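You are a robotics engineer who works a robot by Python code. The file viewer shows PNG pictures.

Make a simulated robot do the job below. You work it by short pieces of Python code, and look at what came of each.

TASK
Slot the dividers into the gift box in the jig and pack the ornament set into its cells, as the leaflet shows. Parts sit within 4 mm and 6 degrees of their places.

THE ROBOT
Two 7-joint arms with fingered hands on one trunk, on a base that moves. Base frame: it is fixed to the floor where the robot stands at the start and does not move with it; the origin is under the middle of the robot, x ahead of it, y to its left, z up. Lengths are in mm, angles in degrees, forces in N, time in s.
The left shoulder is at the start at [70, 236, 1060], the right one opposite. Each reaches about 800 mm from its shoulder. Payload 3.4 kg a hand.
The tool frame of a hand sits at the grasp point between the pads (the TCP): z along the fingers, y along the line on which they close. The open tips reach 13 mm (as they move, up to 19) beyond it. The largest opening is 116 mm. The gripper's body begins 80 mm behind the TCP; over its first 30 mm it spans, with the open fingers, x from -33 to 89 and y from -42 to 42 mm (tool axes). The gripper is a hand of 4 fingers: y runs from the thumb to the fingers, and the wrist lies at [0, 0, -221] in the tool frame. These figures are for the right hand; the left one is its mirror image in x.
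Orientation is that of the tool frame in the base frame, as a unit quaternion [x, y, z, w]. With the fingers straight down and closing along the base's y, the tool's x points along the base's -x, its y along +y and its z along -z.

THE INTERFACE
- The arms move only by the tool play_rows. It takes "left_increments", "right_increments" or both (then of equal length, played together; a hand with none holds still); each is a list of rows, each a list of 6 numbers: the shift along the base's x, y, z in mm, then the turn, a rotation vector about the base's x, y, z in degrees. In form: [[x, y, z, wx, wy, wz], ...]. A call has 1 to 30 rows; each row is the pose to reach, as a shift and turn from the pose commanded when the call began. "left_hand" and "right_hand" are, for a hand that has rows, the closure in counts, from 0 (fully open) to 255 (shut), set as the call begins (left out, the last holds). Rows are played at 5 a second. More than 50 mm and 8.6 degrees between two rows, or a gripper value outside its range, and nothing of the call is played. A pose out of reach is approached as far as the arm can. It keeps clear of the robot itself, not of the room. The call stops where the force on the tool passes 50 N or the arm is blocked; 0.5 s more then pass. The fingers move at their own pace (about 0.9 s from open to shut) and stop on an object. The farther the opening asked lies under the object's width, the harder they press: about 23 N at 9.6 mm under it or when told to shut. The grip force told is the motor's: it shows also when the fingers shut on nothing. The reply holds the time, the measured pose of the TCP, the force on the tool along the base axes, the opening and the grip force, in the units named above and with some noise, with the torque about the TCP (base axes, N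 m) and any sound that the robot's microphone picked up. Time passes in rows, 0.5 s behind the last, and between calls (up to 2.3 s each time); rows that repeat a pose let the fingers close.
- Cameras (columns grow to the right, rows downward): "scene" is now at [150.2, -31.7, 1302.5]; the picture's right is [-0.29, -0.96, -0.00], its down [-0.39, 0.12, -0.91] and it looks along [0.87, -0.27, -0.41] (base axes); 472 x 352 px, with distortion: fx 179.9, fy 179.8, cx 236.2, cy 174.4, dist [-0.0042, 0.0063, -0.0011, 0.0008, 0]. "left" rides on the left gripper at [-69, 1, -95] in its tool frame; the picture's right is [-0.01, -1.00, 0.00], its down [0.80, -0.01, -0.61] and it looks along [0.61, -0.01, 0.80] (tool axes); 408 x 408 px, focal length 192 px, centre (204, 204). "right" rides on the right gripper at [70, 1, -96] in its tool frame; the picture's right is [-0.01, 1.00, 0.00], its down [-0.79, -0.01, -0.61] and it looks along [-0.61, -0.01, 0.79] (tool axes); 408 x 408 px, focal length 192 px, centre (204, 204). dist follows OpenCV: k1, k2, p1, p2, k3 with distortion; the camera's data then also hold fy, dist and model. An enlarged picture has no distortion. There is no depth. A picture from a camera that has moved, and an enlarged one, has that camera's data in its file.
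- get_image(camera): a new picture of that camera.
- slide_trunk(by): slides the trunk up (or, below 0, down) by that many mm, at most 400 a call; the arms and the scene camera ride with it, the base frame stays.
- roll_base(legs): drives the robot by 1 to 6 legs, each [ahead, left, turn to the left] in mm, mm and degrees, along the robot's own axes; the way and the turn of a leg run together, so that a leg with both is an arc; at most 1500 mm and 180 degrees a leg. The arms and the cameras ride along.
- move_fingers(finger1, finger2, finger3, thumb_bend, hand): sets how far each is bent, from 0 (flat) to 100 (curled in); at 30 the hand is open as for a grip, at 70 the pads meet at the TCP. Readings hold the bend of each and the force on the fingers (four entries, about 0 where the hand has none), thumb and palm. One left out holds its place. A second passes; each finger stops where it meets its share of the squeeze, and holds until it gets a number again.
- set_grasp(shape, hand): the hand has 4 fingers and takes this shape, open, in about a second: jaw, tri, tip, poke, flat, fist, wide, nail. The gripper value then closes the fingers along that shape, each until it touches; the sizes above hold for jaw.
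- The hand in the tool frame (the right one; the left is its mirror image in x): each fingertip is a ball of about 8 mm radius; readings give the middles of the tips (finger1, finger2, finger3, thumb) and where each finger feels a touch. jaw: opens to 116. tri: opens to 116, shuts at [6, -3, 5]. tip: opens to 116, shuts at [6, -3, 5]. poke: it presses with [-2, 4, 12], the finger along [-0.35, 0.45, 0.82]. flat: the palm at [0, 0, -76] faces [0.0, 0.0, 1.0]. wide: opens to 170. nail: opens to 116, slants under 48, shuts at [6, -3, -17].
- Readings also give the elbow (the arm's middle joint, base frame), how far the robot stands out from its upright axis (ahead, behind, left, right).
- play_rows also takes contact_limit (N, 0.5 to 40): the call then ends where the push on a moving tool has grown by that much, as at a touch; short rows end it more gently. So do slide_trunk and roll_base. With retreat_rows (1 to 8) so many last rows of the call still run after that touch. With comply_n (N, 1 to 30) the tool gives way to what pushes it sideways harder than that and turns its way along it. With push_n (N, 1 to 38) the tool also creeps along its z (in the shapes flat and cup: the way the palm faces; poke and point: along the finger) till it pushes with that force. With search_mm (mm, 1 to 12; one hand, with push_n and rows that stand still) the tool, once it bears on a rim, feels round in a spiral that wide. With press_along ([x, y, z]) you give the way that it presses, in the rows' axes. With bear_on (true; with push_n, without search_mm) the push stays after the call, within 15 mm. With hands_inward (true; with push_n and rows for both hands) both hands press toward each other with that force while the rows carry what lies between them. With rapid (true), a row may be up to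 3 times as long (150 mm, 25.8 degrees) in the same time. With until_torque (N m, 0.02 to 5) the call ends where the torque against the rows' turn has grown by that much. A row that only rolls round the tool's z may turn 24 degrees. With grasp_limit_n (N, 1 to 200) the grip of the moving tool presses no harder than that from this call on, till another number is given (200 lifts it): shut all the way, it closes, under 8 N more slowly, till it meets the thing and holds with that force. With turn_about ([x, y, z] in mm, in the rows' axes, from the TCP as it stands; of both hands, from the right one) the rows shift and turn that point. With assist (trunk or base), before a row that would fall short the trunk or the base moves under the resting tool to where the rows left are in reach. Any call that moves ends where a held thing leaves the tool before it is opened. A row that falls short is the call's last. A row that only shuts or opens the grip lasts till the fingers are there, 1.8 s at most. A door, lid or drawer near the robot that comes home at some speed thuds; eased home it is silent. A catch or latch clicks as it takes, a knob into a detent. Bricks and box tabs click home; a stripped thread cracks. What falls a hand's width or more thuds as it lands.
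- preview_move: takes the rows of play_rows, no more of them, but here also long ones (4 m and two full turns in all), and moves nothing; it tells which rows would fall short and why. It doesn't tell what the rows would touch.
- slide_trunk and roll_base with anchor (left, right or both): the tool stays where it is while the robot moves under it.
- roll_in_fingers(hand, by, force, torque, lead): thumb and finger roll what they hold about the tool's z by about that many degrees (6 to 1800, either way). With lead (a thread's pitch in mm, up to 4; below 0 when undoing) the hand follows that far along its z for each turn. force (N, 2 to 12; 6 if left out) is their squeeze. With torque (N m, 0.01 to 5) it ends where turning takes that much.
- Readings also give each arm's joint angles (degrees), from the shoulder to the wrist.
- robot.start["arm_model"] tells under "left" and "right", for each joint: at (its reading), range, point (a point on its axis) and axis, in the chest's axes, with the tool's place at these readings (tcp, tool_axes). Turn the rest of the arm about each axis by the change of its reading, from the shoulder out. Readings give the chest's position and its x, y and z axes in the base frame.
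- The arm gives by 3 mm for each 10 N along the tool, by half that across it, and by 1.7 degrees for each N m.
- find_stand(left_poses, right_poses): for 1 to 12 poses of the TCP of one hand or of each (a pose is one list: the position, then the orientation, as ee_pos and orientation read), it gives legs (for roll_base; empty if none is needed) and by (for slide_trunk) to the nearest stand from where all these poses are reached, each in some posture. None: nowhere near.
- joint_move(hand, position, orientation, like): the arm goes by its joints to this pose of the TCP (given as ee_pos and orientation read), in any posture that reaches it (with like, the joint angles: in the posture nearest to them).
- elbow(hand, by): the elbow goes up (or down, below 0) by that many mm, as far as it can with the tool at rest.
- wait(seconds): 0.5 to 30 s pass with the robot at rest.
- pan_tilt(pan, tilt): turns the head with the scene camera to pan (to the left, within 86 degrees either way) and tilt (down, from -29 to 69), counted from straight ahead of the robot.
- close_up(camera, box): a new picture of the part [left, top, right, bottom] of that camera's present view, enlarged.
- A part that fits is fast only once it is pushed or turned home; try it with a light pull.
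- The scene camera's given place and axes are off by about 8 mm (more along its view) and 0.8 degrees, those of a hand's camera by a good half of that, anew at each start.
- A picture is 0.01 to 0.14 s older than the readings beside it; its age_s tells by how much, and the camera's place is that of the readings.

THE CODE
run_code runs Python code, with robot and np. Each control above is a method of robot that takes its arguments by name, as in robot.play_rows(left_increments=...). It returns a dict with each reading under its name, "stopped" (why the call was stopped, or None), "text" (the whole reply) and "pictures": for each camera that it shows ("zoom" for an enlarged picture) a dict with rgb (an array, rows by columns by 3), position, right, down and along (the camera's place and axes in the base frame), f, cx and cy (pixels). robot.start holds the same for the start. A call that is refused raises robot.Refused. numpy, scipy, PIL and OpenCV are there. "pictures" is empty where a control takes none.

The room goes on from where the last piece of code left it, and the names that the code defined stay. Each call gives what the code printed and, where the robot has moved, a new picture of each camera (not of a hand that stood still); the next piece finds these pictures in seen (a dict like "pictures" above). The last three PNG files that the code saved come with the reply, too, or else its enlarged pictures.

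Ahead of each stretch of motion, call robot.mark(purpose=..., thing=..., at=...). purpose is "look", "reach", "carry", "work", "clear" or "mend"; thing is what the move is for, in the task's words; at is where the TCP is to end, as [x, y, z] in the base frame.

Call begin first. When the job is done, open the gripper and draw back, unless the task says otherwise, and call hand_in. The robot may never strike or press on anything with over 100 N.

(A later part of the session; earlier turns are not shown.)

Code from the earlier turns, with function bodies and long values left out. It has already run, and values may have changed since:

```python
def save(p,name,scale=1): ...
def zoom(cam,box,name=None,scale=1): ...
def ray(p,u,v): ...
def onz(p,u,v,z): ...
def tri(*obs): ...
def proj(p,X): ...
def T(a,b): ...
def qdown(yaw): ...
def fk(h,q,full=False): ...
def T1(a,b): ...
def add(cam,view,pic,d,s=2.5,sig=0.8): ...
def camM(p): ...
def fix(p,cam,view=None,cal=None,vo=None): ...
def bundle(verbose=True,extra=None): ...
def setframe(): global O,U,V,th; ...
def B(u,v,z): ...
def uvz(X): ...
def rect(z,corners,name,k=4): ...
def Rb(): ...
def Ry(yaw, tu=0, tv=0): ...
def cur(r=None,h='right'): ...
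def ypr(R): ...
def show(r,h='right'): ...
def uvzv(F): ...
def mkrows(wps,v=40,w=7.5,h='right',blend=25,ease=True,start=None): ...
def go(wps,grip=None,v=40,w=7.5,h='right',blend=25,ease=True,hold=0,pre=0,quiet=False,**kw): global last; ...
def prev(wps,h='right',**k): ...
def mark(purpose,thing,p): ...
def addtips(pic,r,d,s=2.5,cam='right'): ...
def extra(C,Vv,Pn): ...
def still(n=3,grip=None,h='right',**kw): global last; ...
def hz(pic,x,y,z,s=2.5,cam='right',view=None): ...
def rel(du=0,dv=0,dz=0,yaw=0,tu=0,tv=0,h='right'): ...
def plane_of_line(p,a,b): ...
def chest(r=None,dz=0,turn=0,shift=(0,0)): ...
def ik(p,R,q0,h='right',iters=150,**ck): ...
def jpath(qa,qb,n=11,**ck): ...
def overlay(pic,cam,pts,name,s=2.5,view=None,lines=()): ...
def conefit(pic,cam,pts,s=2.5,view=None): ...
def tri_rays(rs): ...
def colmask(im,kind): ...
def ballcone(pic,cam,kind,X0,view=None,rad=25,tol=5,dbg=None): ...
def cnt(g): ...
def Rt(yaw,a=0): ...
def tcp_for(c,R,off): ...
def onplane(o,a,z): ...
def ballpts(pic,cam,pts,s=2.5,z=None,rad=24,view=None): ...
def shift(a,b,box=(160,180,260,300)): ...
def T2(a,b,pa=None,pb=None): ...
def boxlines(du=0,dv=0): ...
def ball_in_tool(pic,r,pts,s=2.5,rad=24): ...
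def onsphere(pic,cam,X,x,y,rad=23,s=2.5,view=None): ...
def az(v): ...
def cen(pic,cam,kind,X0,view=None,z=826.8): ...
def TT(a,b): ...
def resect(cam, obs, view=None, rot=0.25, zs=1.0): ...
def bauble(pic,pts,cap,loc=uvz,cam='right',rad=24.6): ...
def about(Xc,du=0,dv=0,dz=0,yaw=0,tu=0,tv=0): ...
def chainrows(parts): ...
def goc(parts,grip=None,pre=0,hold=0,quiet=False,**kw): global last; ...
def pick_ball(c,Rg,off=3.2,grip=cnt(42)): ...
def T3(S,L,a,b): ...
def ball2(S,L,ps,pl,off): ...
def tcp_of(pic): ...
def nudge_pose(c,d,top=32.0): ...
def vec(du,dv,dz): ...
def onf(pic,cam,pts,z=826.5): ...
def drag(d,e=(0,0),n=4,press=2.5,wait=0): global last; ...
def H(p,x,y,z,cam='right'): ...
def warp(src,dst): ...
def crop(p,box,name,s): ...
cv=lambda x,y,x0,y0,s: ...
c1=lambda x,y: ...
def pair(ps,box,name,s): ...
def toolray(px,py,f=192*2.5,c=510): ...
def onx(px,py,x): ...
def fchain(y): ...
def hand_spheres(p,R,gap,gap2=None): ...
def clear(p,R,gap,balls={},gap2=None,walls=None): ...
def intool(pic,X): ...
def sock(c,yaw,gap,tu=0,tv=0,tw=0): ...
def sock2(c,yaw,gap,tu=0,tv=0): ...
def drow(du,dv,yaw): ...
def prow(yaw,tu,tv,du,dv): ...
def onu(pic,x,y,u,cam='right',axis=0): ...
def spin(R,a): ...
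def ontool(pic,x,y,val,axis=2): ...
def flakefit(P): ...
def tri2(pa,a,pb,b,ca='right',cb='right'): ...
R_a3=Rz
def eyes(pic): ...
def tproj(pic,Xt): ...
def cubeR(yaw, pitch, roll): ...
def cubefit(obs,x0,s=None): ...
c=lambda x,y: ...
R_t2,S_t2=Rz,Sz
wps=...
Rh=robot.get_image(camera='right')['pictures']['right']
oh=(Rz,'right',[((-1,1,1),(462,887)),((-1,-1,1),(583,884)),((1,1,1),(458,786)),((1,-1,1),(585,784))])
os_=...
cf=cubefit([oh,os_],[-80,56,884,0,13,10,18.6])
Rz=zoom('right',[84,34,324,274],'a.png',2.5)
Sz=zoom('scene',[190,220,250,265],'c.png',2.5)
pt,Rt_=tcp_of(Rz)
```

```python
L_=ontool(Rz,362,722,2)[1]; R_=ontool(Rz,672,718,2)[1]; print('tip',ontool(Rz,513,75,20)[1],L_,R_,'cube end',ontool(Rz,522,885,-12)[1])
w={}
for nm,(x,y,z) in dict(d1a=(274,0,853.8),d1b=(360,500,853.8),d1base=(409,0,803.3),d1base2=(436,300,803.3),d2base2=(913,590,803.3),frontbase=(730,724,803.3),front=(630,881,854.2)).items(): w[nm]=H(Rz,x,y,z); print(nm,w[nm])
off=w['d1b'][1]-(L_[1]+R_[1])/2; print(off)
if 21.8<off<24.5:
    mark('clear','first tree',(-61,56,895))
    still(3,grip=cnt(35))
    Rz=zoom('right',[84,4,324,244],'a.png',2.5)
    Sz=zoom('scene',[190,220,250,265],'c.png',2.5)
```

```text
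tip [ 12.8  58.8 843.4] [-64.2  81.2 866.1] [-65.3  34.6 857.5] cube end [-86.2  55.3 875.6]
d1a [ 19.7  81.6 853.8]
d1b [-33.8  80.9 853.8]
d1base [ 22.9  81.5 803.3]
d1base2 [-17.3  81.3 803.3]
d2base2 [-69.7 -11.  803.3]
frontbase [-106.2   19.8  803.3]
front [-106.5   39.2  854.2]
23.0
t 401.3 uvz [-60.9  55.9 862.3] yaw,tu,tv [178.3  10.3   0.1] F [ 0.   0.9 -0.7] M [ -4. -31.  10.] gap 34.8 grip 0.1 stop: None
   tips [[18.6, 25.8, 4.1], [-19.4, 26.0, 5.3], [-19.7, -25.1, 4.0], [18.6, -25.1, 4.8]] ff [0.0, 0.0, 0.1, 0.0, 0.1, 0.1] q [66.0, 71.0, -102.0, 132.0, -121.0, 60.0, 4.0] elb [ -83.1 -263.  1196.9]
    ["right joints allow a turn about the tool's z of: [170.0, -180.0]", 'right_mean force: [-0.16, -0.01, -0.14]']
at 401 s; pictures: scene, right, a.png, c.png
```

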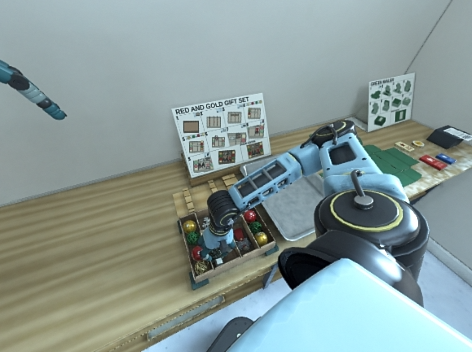

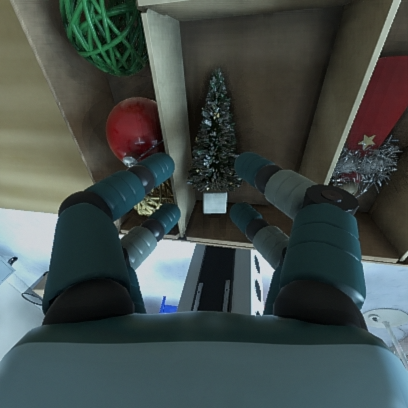

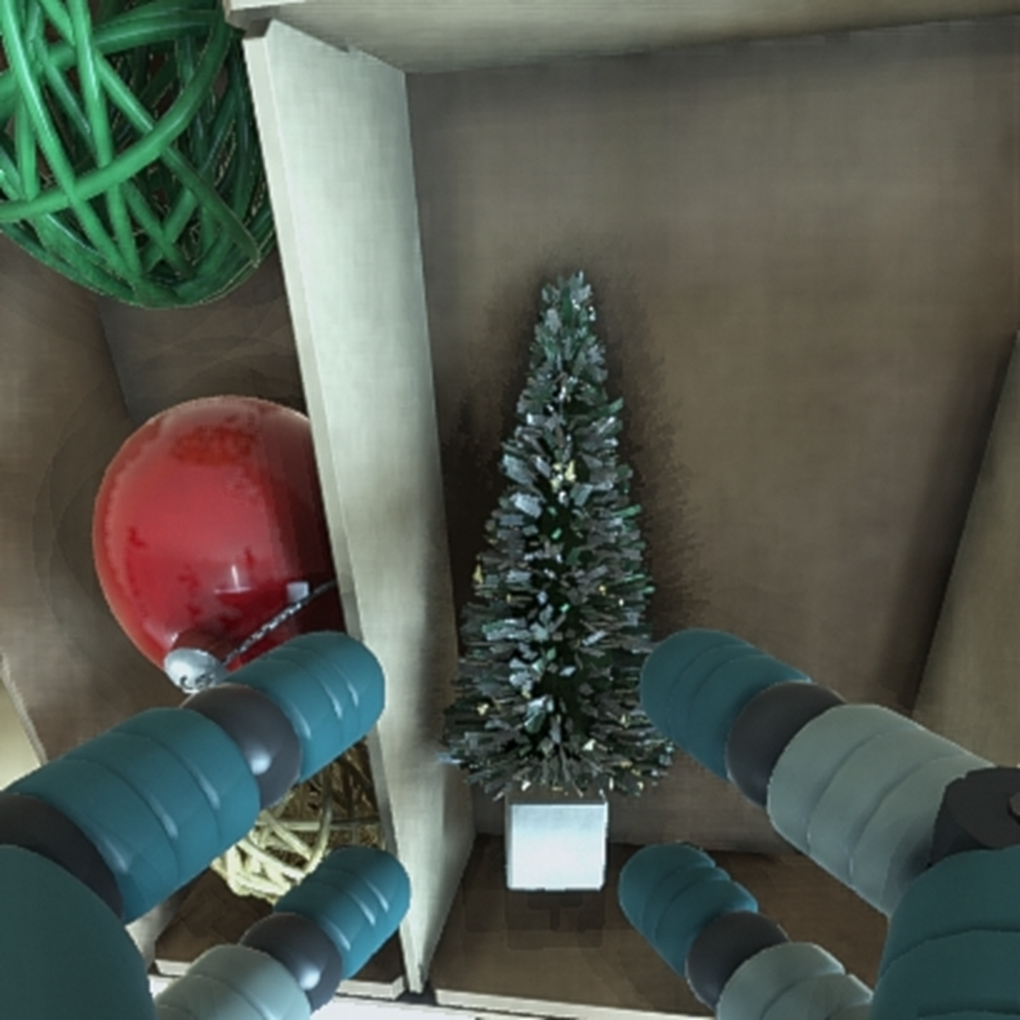

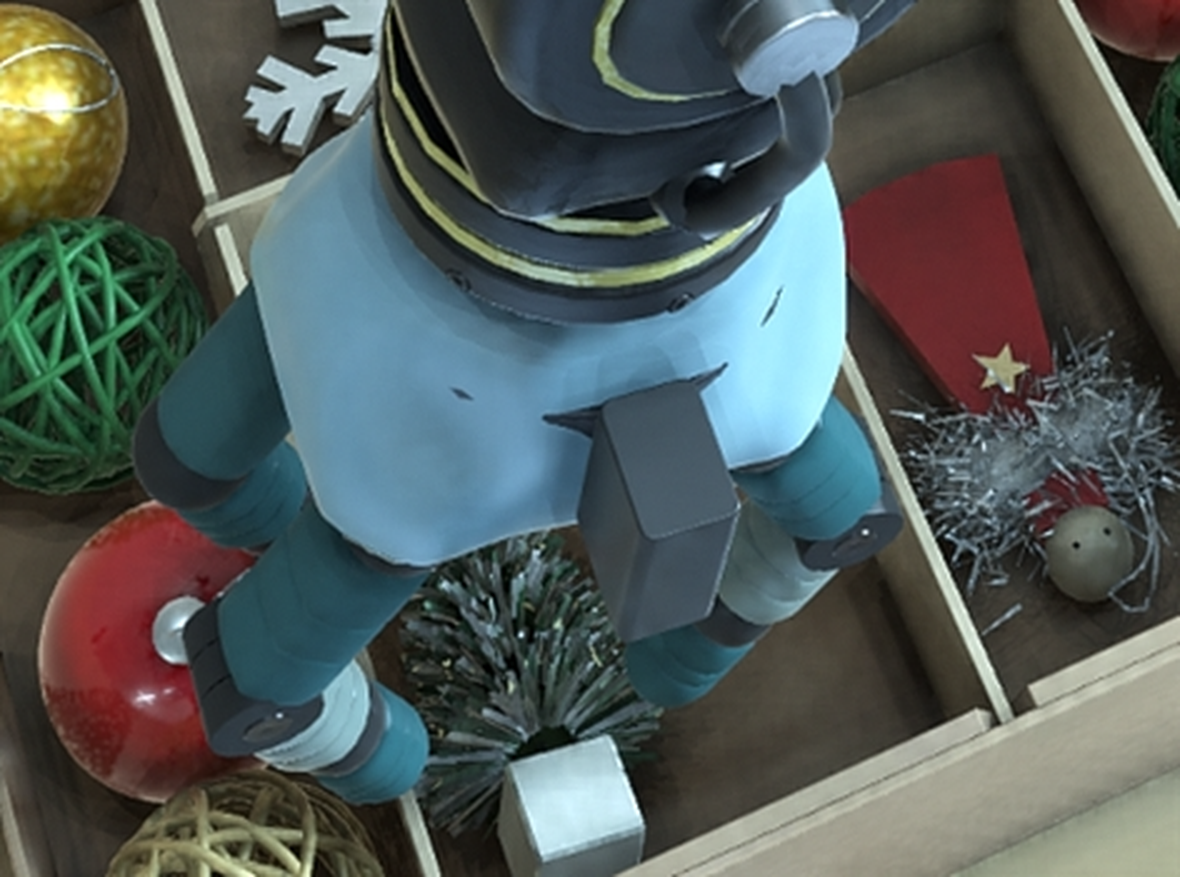

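```python
R_t4,S_t4=Rz,Sz
oh=(Rz,'right',[((-1,1,1),(508,889)),((-1,-1,1),(603,890)),((1,1,1),(510,803)),((1,-1,1),(608,805))])
os_=(Sz,'scene',[((1,1,1),(509,763)),((1,-1,1),(610,735)),((-1,-1,1),(647,829)),((-1,1,1),(541,860))])
print(cubefit([oh,os_],[-80,56,828,0,13,10,18.6]))
print('tip',H(Rz,570,272,807.3),'L',H(Rz,437,760,828),'R',H(Rz,680,750,820),'cube end',H(Rz,555,889,839),'cube front',H(Rz,559,804,835))
for nm,(x,y,z) in dict(d1a=(267,35,853.8),d1b=(362,640,853.8),d1base=(404,73,803.3),d1base2=(474,833,803.3),d2base2=(913,718,803.3),frontbase=(730,851,803.3),crossbase=(700,47,803.3)).items(): print(nm,H(Rz,x,y,z))
print('scene',H(Sz,594,844,839,'scene'),H(Sz,560,749,835,'scene'),'d1',H(Sz,425,830,853.8,'scene'),'d2',H(Sz,955,590,853.8,'scene'),'front liner',H(Sz,800,791,854.2,'scene'))
```

```text
(array([-89.5,  56.7, 823.1,  -0.5,  13.3,  13.1,  18.6]), np.float64(9.0))
tip [  4.8  57.1 807.3] L [-71.1  80.1 828. ] R [-70.4  33.9 820. ] cube end [-91.8  55.5 839. ] cube front [-74.6  55.3 835. ]
d1a [ 26.5  81.  853.8]
d1b [-35.7  81.  853.8]
d1base [ 28.8  81.8 803.3]
d1base2 [-106.7   80.7  803.3]
d2base2 [-69.7 -10.9 803.3]
frontbase [-106.    19.9  803.3]
crossbase [ 28.9  40.1 803.3]
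scene [-98.3  53.8 839. ] [-80.5  53.8 835. ] d1 [-90.4  78.9 853.8] d2 [-89.2 -15.2 853.8] front liner [-108.9   21.1  854.2]
at 401 s; pictures: none, as the robot has not moved
```

```python
p0=uvz(cur()[0])
go([((p0[0],p0[1]-3,886),None)],v=14,quiet=True)
mark('mend','first tree',(-9,37.3,848))
wps=[((-30,40,900),Ry(110,2,0)),((-18,37.3,888),Ry(90)),((-18,37.3,858),Ry(90))]
print(clear((-18,37.3,848),Ry(90),116),clear((-8,37.3,848),Ry(90),116))
go(wps,grip=0,v=16,blend=8,hold=1)
Rh=robot.get_image(camera='right')['pictures']['right']; save(Rh,'b.png',2.5)
Sz=zoom('scene',[200,235,245,269],'c.png',2.5)
Lz=zoom('left',[255,140,325,210],'a.png',2.5)
```

```text
{} {}
t 406.1 uvz [-16.8  35.2 856.5] yaw,tu,tv [89.6 -0.2  0.5] F [-0.4 -1.1  0.1] M [-22.   6.   0.] gap 114.9 grip 0.1 stop: None
   tips [[19.0, 66.1, 5.1], [-19.3, 66.3, 4.8], [-19.0, -65.7, 5.7], [18.1, -64.7, 5.6]] ff [0.1, 0.1, 0.1, 0.0, 0.0, 0.0] q [63.0, 65.0, -95.0, 121.0, -116.0, 72.0, 86.0] elb [ -62.7 -245.9 1187.1]
    ["right joints allow a turn about the tool's z of: [90.0, -260.0]"]
at 406 s; pictures: scene, right, b.png, c.png, a.png
```

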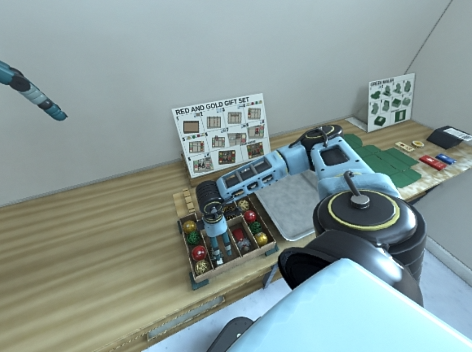

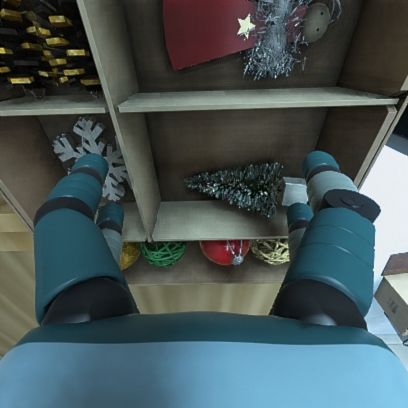

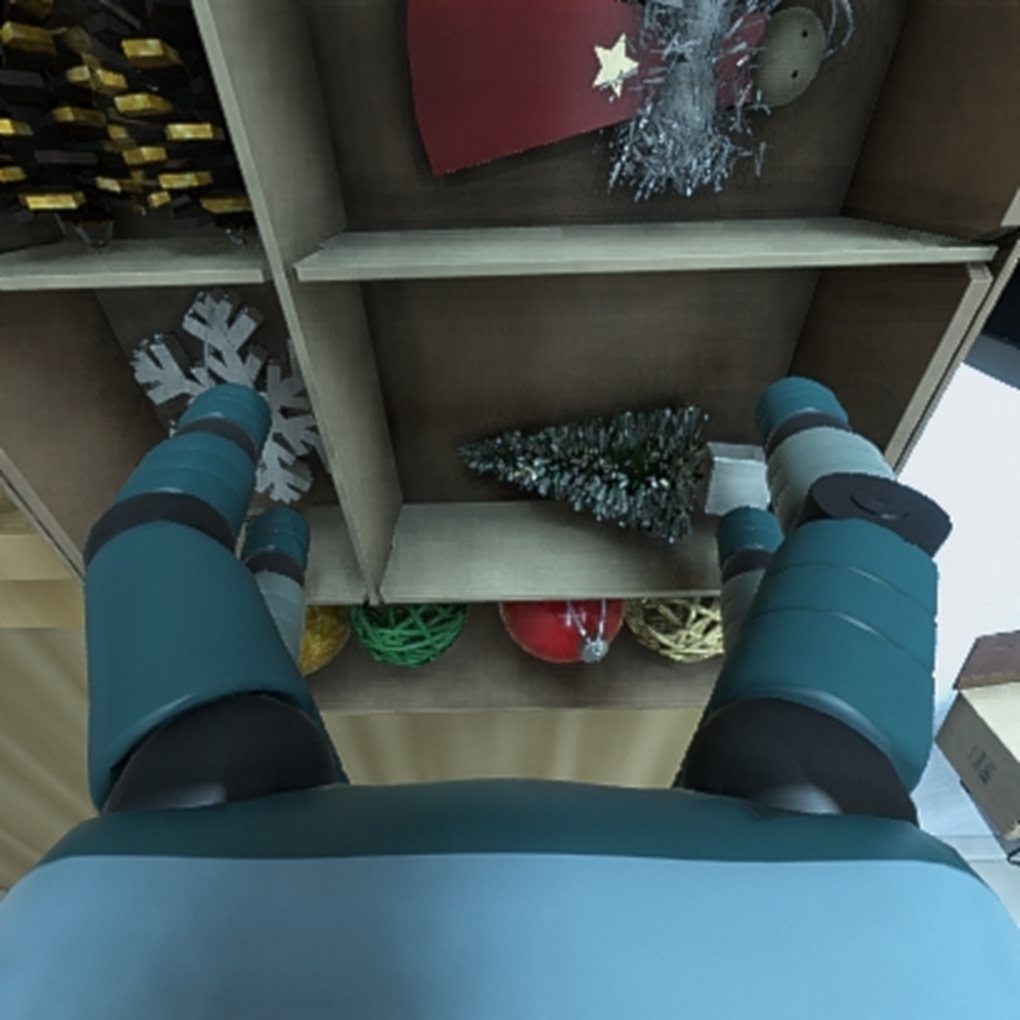

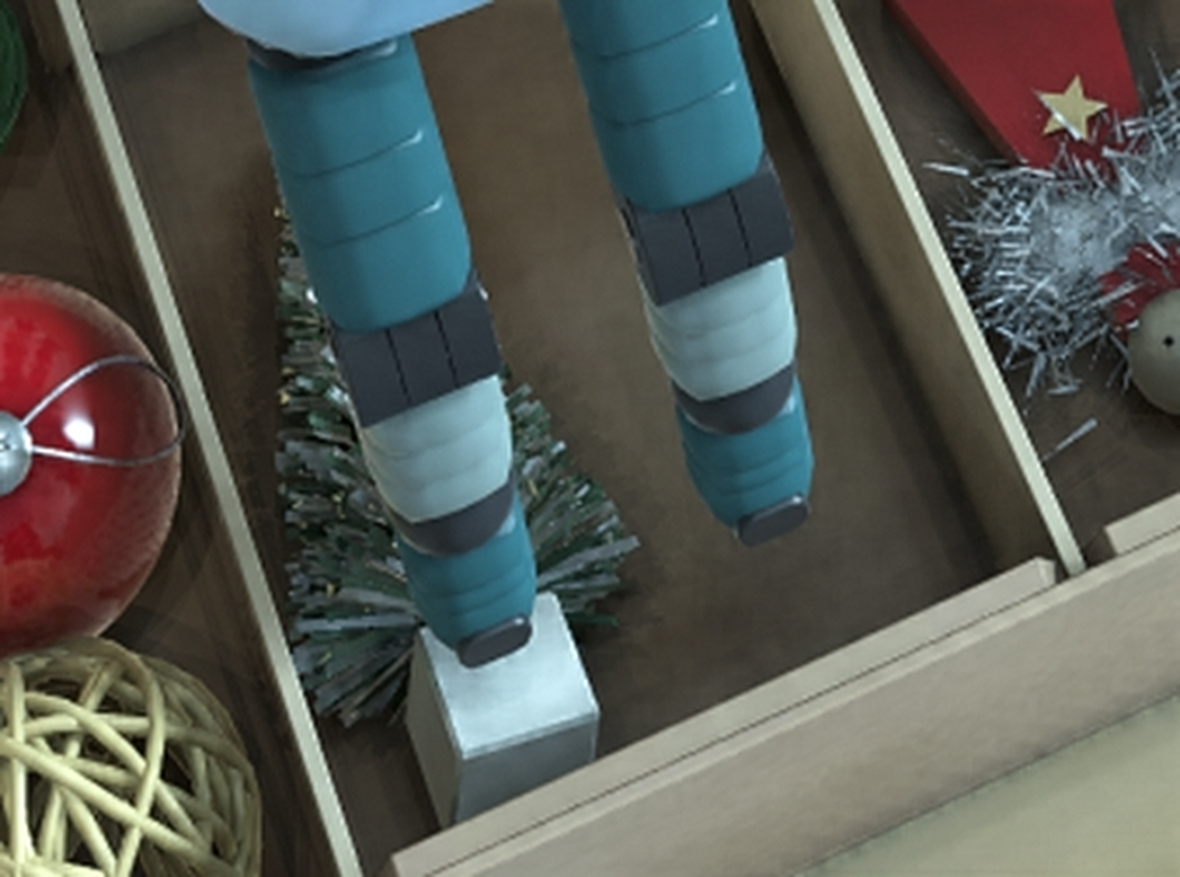

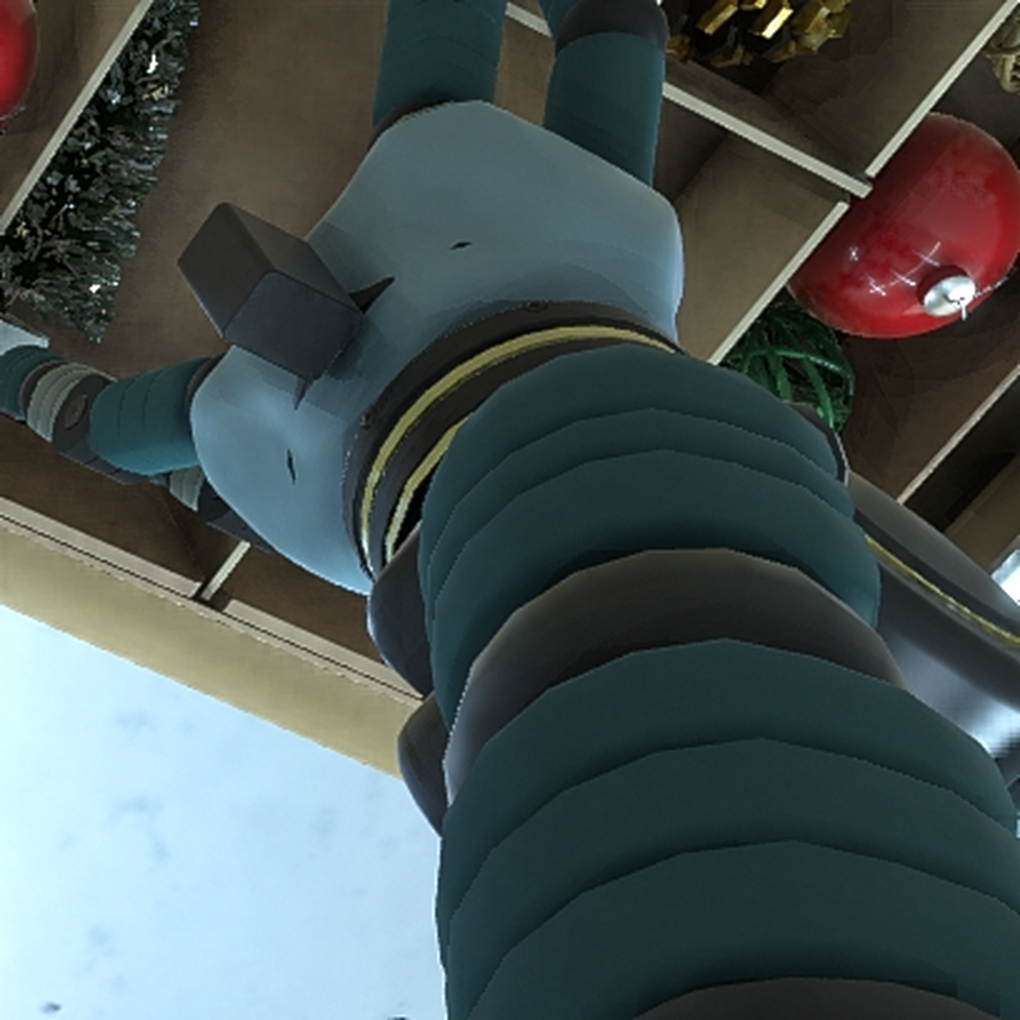

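```python
S_t5=Sz; Rh_t5=Rh
Rz=zoom('right',[250,150,330,230],'a.png',2.5)
Lz=zoom('left',[235,140,285,190],'b.png',2.5)
pt,Rt_=tcp_of(Rz); print(uvz(pt),ypr(Rt_))
```

```text
[-16.2  38.2 858.7] [89.6 -0.1  0.4]
at 406 s; pictures: a.png, b.png
```

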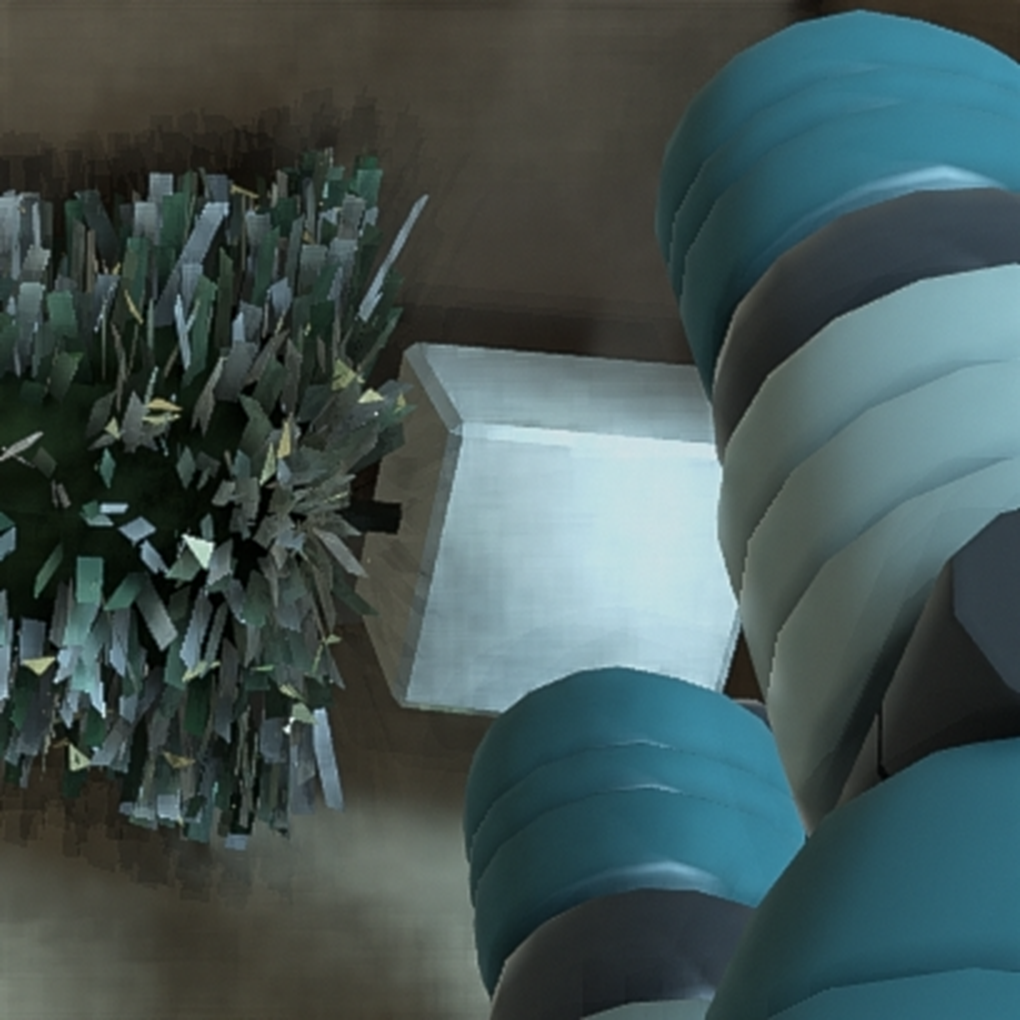

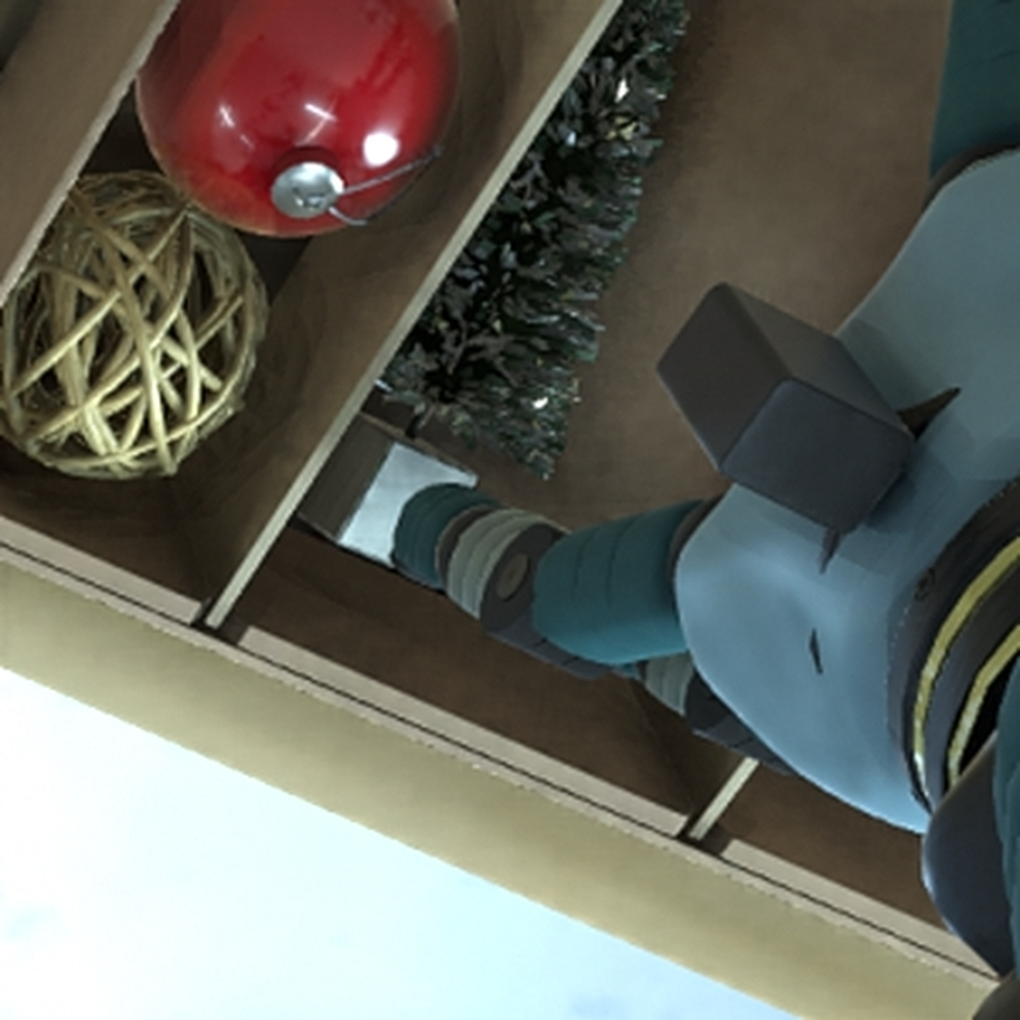

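```python
for nm,(a,b) in dict(FL=((422,630),(392,443)),FR=((553,592),(475,475)),OL=((463,755),(335,541)),tip=((474,592),(440,530))).items():
    X,e=T3(S_t5,Lz,a,b); print(nm,np.round(uvz(X),1),e)
print('tip by arm',np.round(uvz(pt+Rt_.apply([-19.2,66.2,4.8])),1))
oh=(Rz,'right',[((1,1,1),(403,708)),((1,-1,1),(458,422)),((1,-1,-1),(410,343))])
os_=(S_t5,'scene',[((1,1,1),(420,630)),((1,-1,1),(554,591)),((-1,-1,1),(599,712)),((-1,1,1),(462,756))])
ol=(Lz,'left',[((1,1,1),(391,441)),((1,-1,1),(477,475)),((-1,1,1),(333,542)),((-1,1,-1),(299,517)),((1,1,-1),(360,415))])
print(cubefit([os_,ol],[-88,56,826,0,13,10,18.6]))
print(cubefit([oh,os_,ol],[-88,56,826,0,13,10,18.6]))
for nm,(x,y,z) in dict(FL=(403,708,835),FR=(458,422,831),rimtop=(335,680,843),rimR=(410,400,832)).items():
    X=hz(Rz,x,y,z,cam='right'); print(nm,np.round(X,1),intool(Rz,B(*X)))
print(ontool(Rz,590,790,4.8))
print('left walls',H(Lz,230,600,853.8,'left'),H(Lz,450,722,854.2,'left'),'scene',H(S_t5,320,760,853.8,'scene'),H(S_t5,700,707,854.2,'scene'))
```

```text
FL [-78.7  62.3 832.2] [0.3, 0.3]
FR [-79.1  44.8 827.4] [0.1, 0.1]
OL [-96.1  62.6 835.7] [0.3, 0.3]
tip [-83.   55.2 850. ] [0.2, 0.2]
tip by arm [-82.3  57.8 854.4]
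(array([-89.7,  54.1, 823.9,  -1.3,  13.1,   3.6,  17.7]), np.float64(9.3))
(array([-89.1,  55.5, 824.6,   1. ,  10.9,  11.7,  18.1]), np.float64(17.0))
FL [-77.4  62.2 835. ] [-23.6  61.2  24.1]
FR [-77.8  43.8 831. ] [-5.2 61.4 28.2]
rimtop [-69.   53.8 843. ] [-15.3  52.8  16.1]
rimR [-74.2  41.6 832. ] [-3.1 57.8 27.1]
(array([-14.3,  63. ,   4.8]), array([-79.1,  52.9, 854.4]))
left walls [-106.3   80.4  853.8] [-109.5   36.   854.2] scene [-95.6  79.2 853.8] [-108.3   34.6  854.2]
at 406 s; pictures: none, as the robot has not moved
```

```python
L_t5=Lz
go([rel(dv=0.6,dz=-9.2),rel(du=7.5,dv=0.6,dz=-9.2)],v=3,blend=1.5,hold=1,contact_limit=2)
Rz=zoom('right',[170,140,330,300],'a.png',2.5)
Lz=zoom('left',[235,140,285,190],'b.png',2.5)
Sz=zoom('scene',[200,235,245,269],'c.png',2.5)
```

```text
t 408.1 uvz [-10.1  36.1 847.9] yaw,tu,tv [89.7 -0.2  0.5] F [-0.4  0.2 -0.1] M [-22.   6. -30.] gap 114.9 grip 0.0 stop: None
   tips [[19.0, 66.1, 5.1], [-19.3, 66.3, 4.8], [-19.0, -65.7, 5.7], [18.1, -64.7, 5.6]] ff [0.0, 0.0, 0.0, 0.1, 0.0, 0.0] q [62.0, 64.0, -95.0, 119.0, -116.0, 71.0, 85.0] elb [ -64.9 -239.7 1182.9]
    ["right joints allow a turn about the tool's z of: [90.0, -260.0]"]
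at 408 s; pictures: scene, right, a.png, b.png, c.png
```

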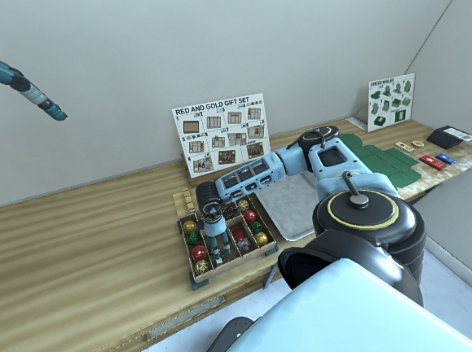

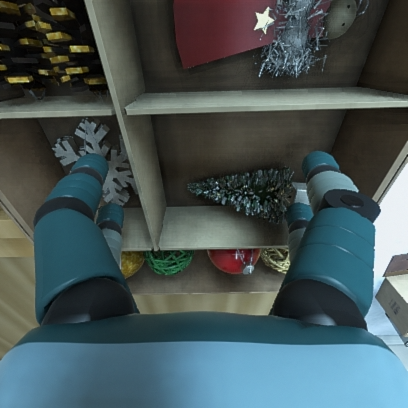

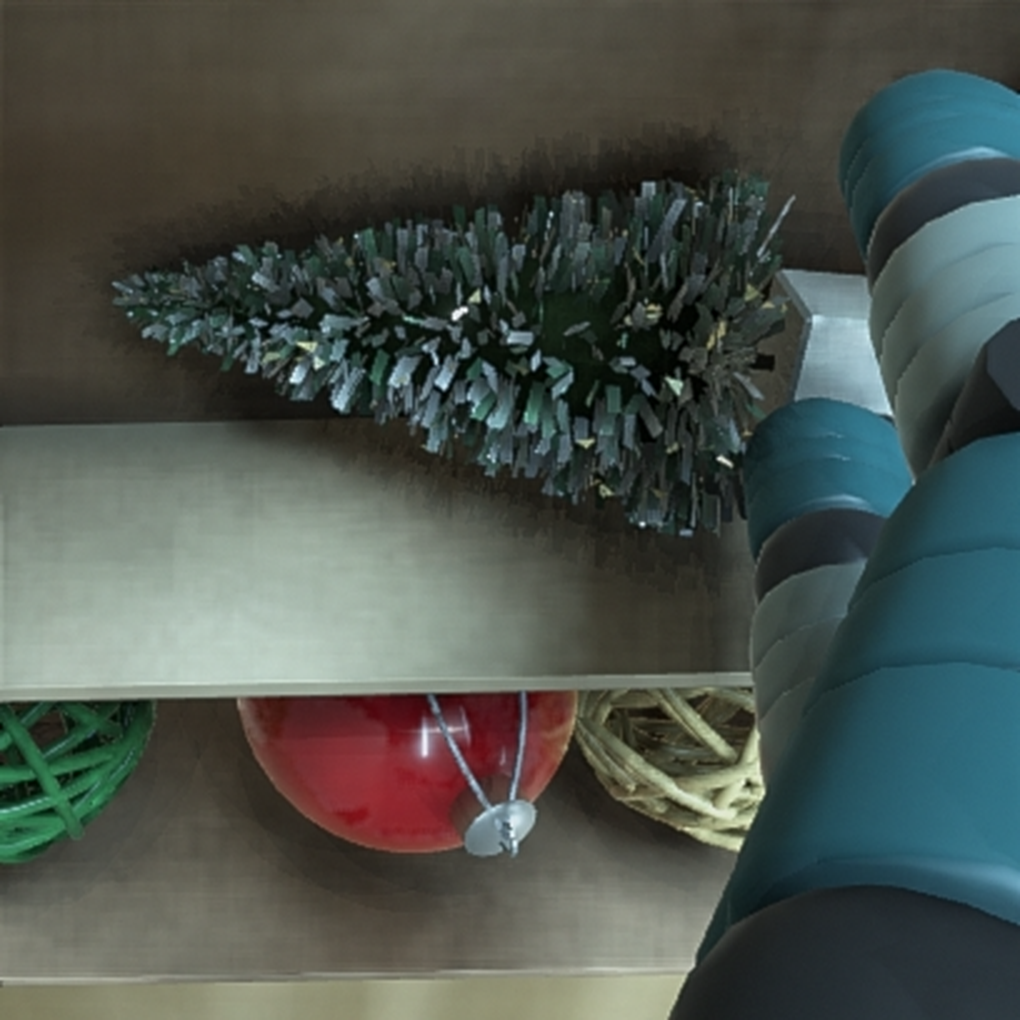

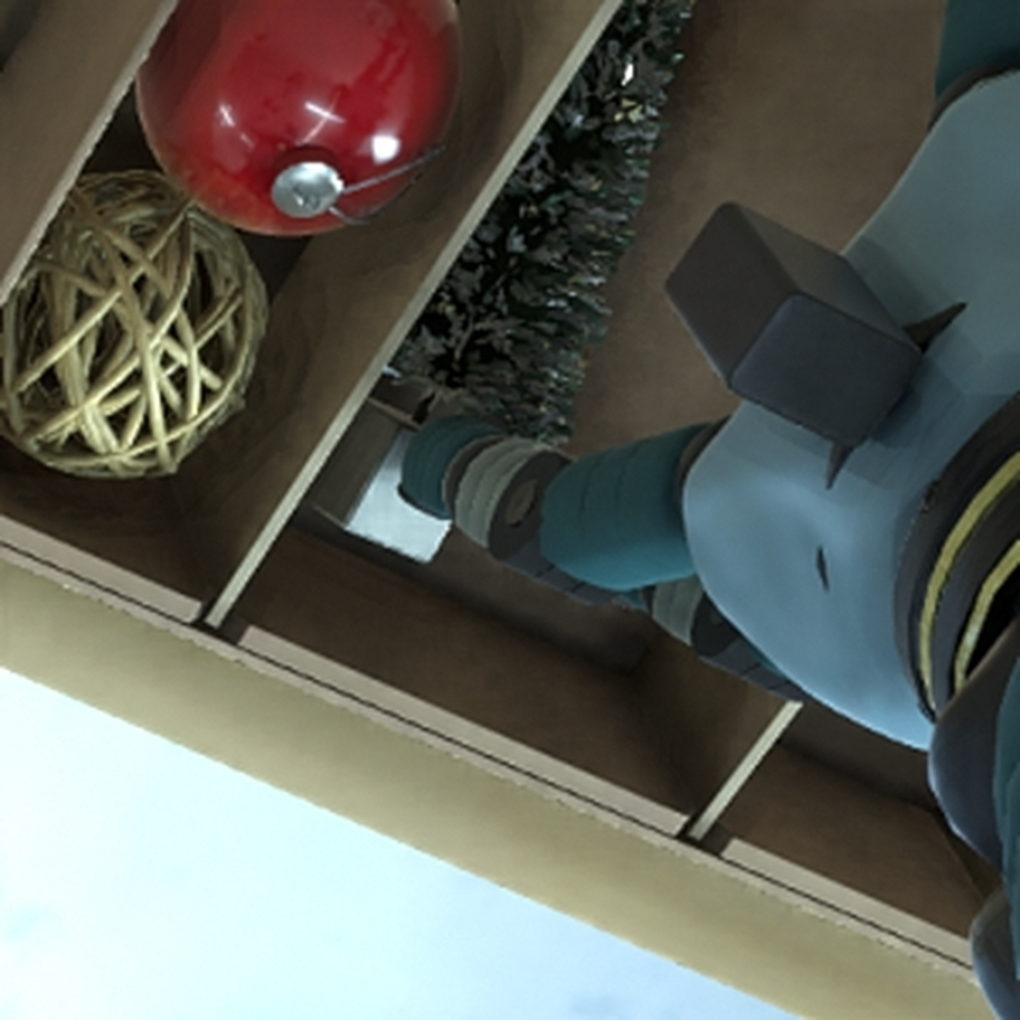

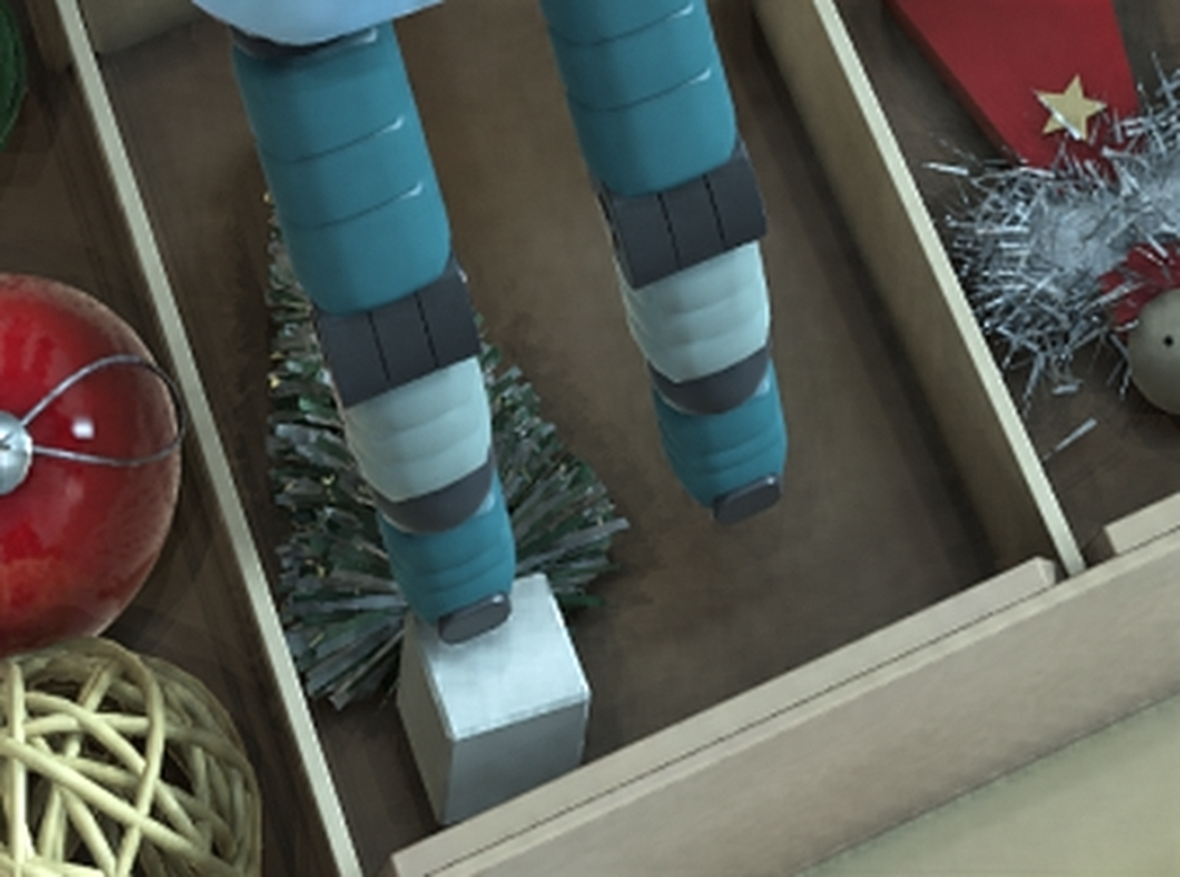

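```python
print(uvz(T3(Sz,Lz,(454,737),(345,526))[0]),uvz(T3(Sz,Lz,(589,694),(428,563))[0]),'tip',H(Rz,112,297,807.3))
go([rel(du=4.7)],v=2,hold=1)
Rz=zoom('right',[170,140,330,300],'a.png',2.5)
Lz=zoom('left',[235,140,285,190],'b.png',2.5)
Sz=zoom('scene',[200,235,245,269],'c.png',2.5)
```

```text
[-93.5  62.7 835.6] [-94.3  45.1 832.3] tip [  5.1  52.9 807.3]
t 409.4 uvz [ -5.2  36.9 848.2] yaw,tu,tv [89.7 -0.2  0.3] F [ 0.2 -0.6  0. ] M [ 8. 12. 10.] gap 114.9 grip 0.0 stop: None
   tips [[19.0, 66.1, 5.1], [-19.3, 66.3, 4.8], [-19.0, -65.7, 5.7], [18.1, -64.7, 5.6]] ff [0.0, 0.0, 0.1, 0.1, 0.1, 0.1] q [62.0, 64.0, -94.0, 118.0, -115.0, 71.0, 84.0] elb [ -63.6 -241.6 1182.2]
    ["right joints allow a turn about the tool's z of: [90.0, -260.0]"]
at 410 s; pictures: scene, right, a.png, b.png, c.png
```

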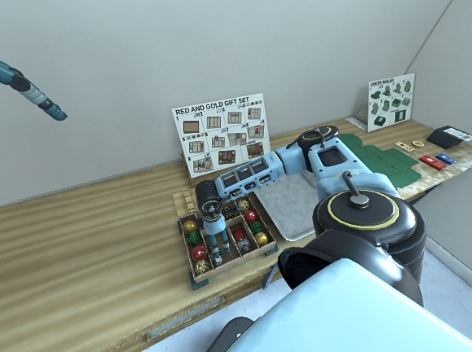

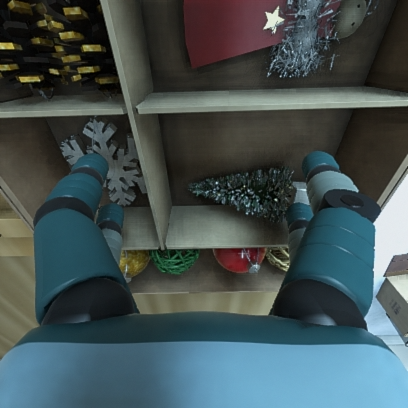

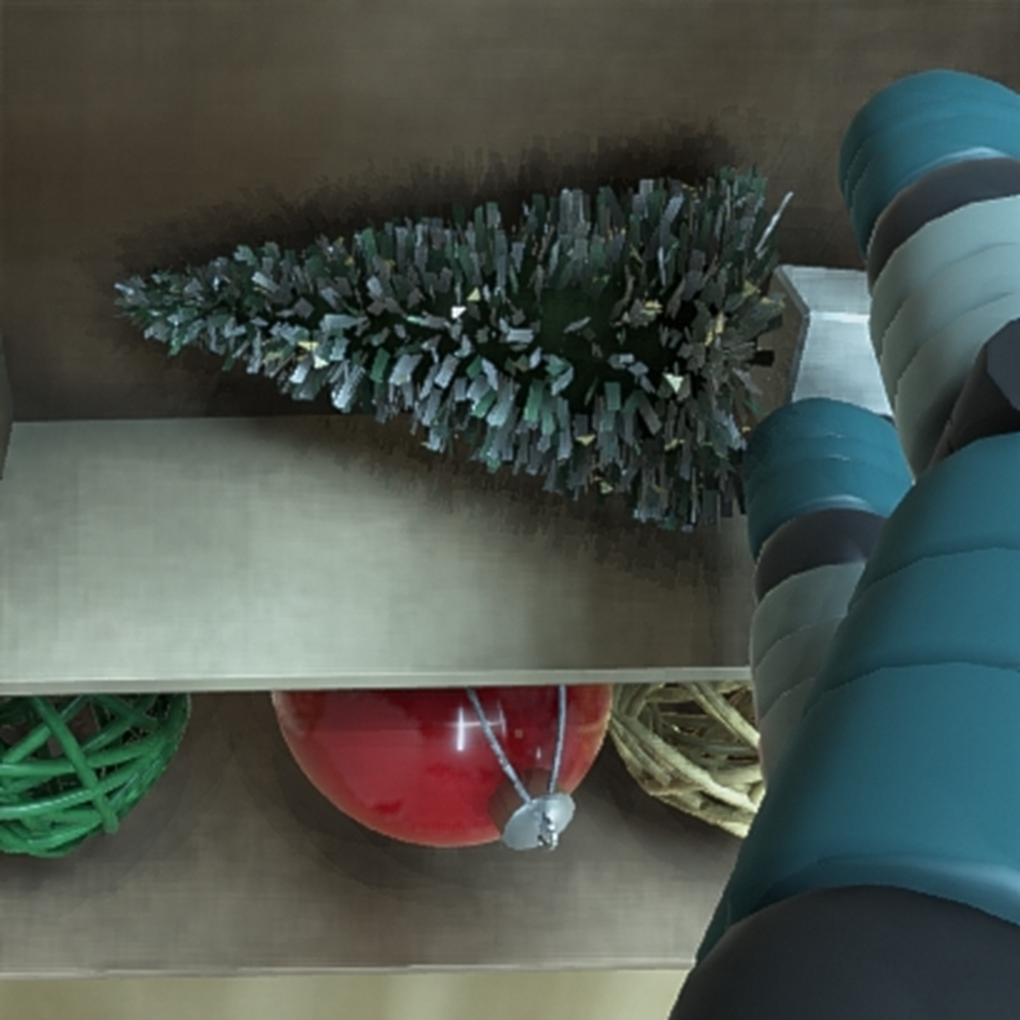

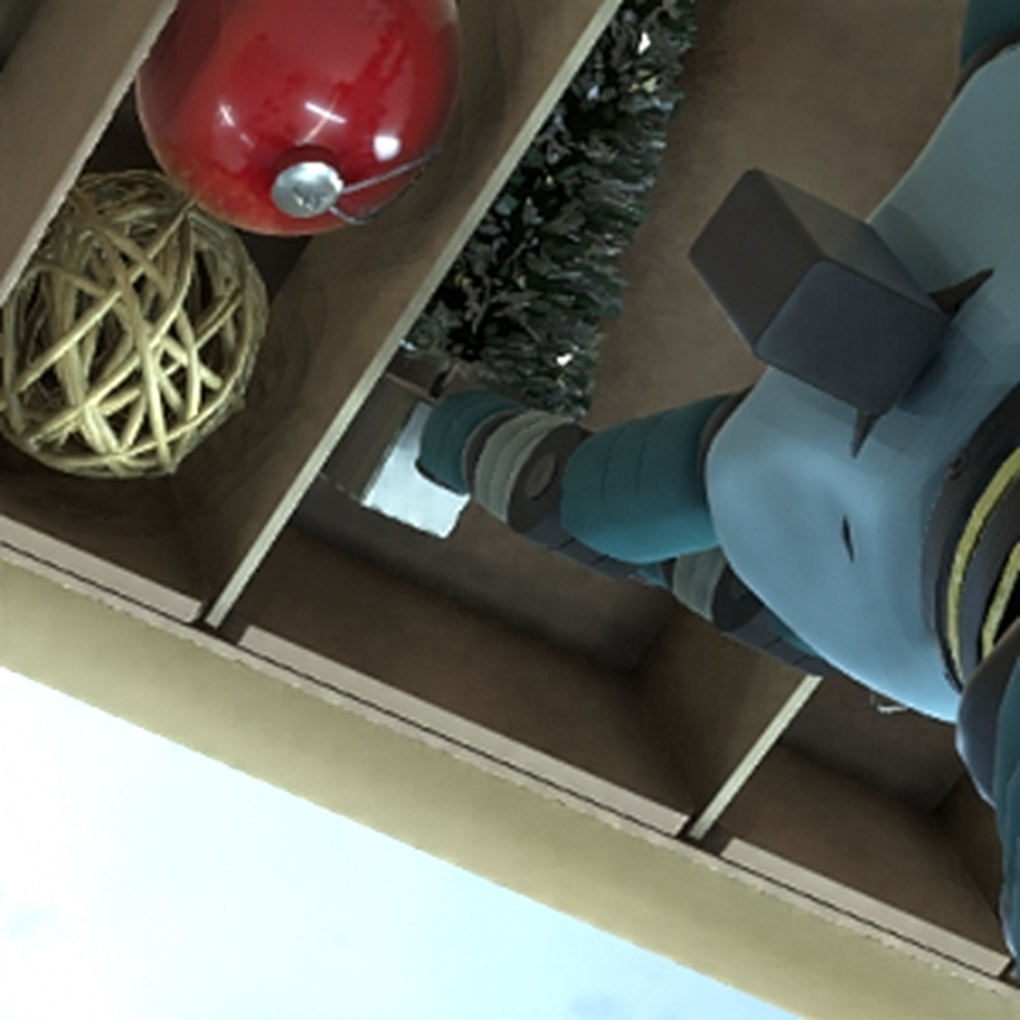

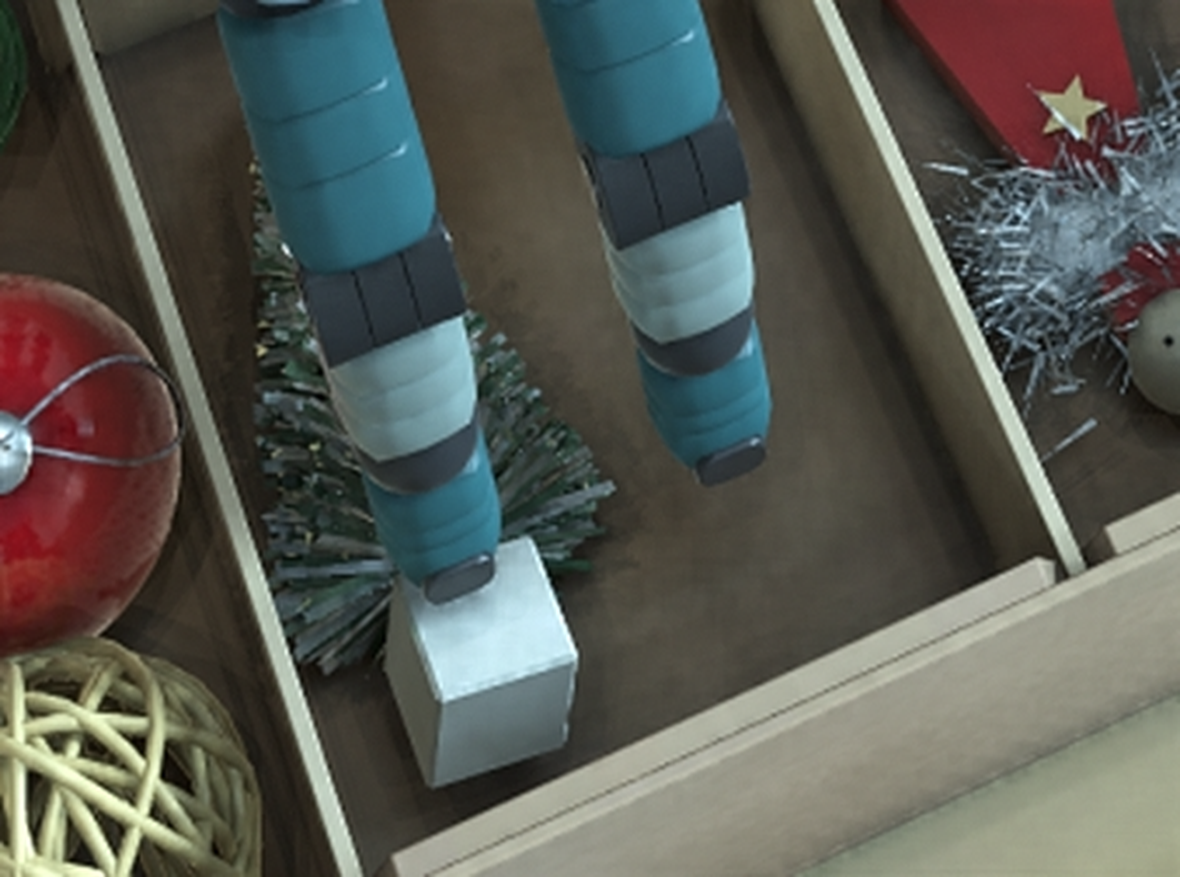

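```python
S_t6,L_t6,R_t6=Sz,Lz,Rz
a=uvz(T3(Sz,Lz,(440,701),(361,503))[0]); b=uvz(T3(Sz,Lz,(578,657),(446,540))[0]); print(a,b)
tip_=H(Rz,115,297,807.3); print('tip',tip_,'d1base',H(Rz,200,418,803.3),'crossbase',H(Rz,12,422,803.3),'L',H(Rz,680,531,838),'cubeFR',H(Rz,808,311,829))
ok=abs((a[0]+b[0])/2+88.7)<1.6
print(ok)
print(tri2(S_t2,(690,218),R_a3,(0,0),'scene','right') if False else '')
os_=(S_t2,'scene',[((-1,1,1),(689,217)),((1,1,1),(757,208)),((1,-1,1),(793,276)),((-1,-1,1),(725,288)),((-1,-1,-1),(692,333)),((1,-1,-1),(757,322))])
print([H(S_t2,*xy,z,'scene') for xy,z in (((689,217),836.5),((725,288),832.5),((793,276),828.5),((1057,226),806))], [H(S_t2,*xy,z,'scene') for xy,z in (((183,381),836.5),((221,457),832.5),((292,442),828.5))])
```

```text
[-88.8  62.9 836.1] [-89.6  44.9 832.4]
tip [ 11.5  53.9 807.3] d1base [  0.7  77.6 803.3] crossbase [ 28.6  77.8 803.3] L [-57.8  69.3 838. ] cubeFR [-69.7  43.8 829. ]
True

[array([ 218.6, -345.6,  836.5]), array([ 199.6, -343.7,  832.5]), array([ 200.2, -362.3,  828.5]), array([ 208.2, -443.7,  806. ])] [array([ 217.6, -220.2,  836.5]), array([ 198. , -219.5,  832.5]), array([ 199.2, -237.3,  828.5])]
at 410 s; pictures: none, as the robot has not moved
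```

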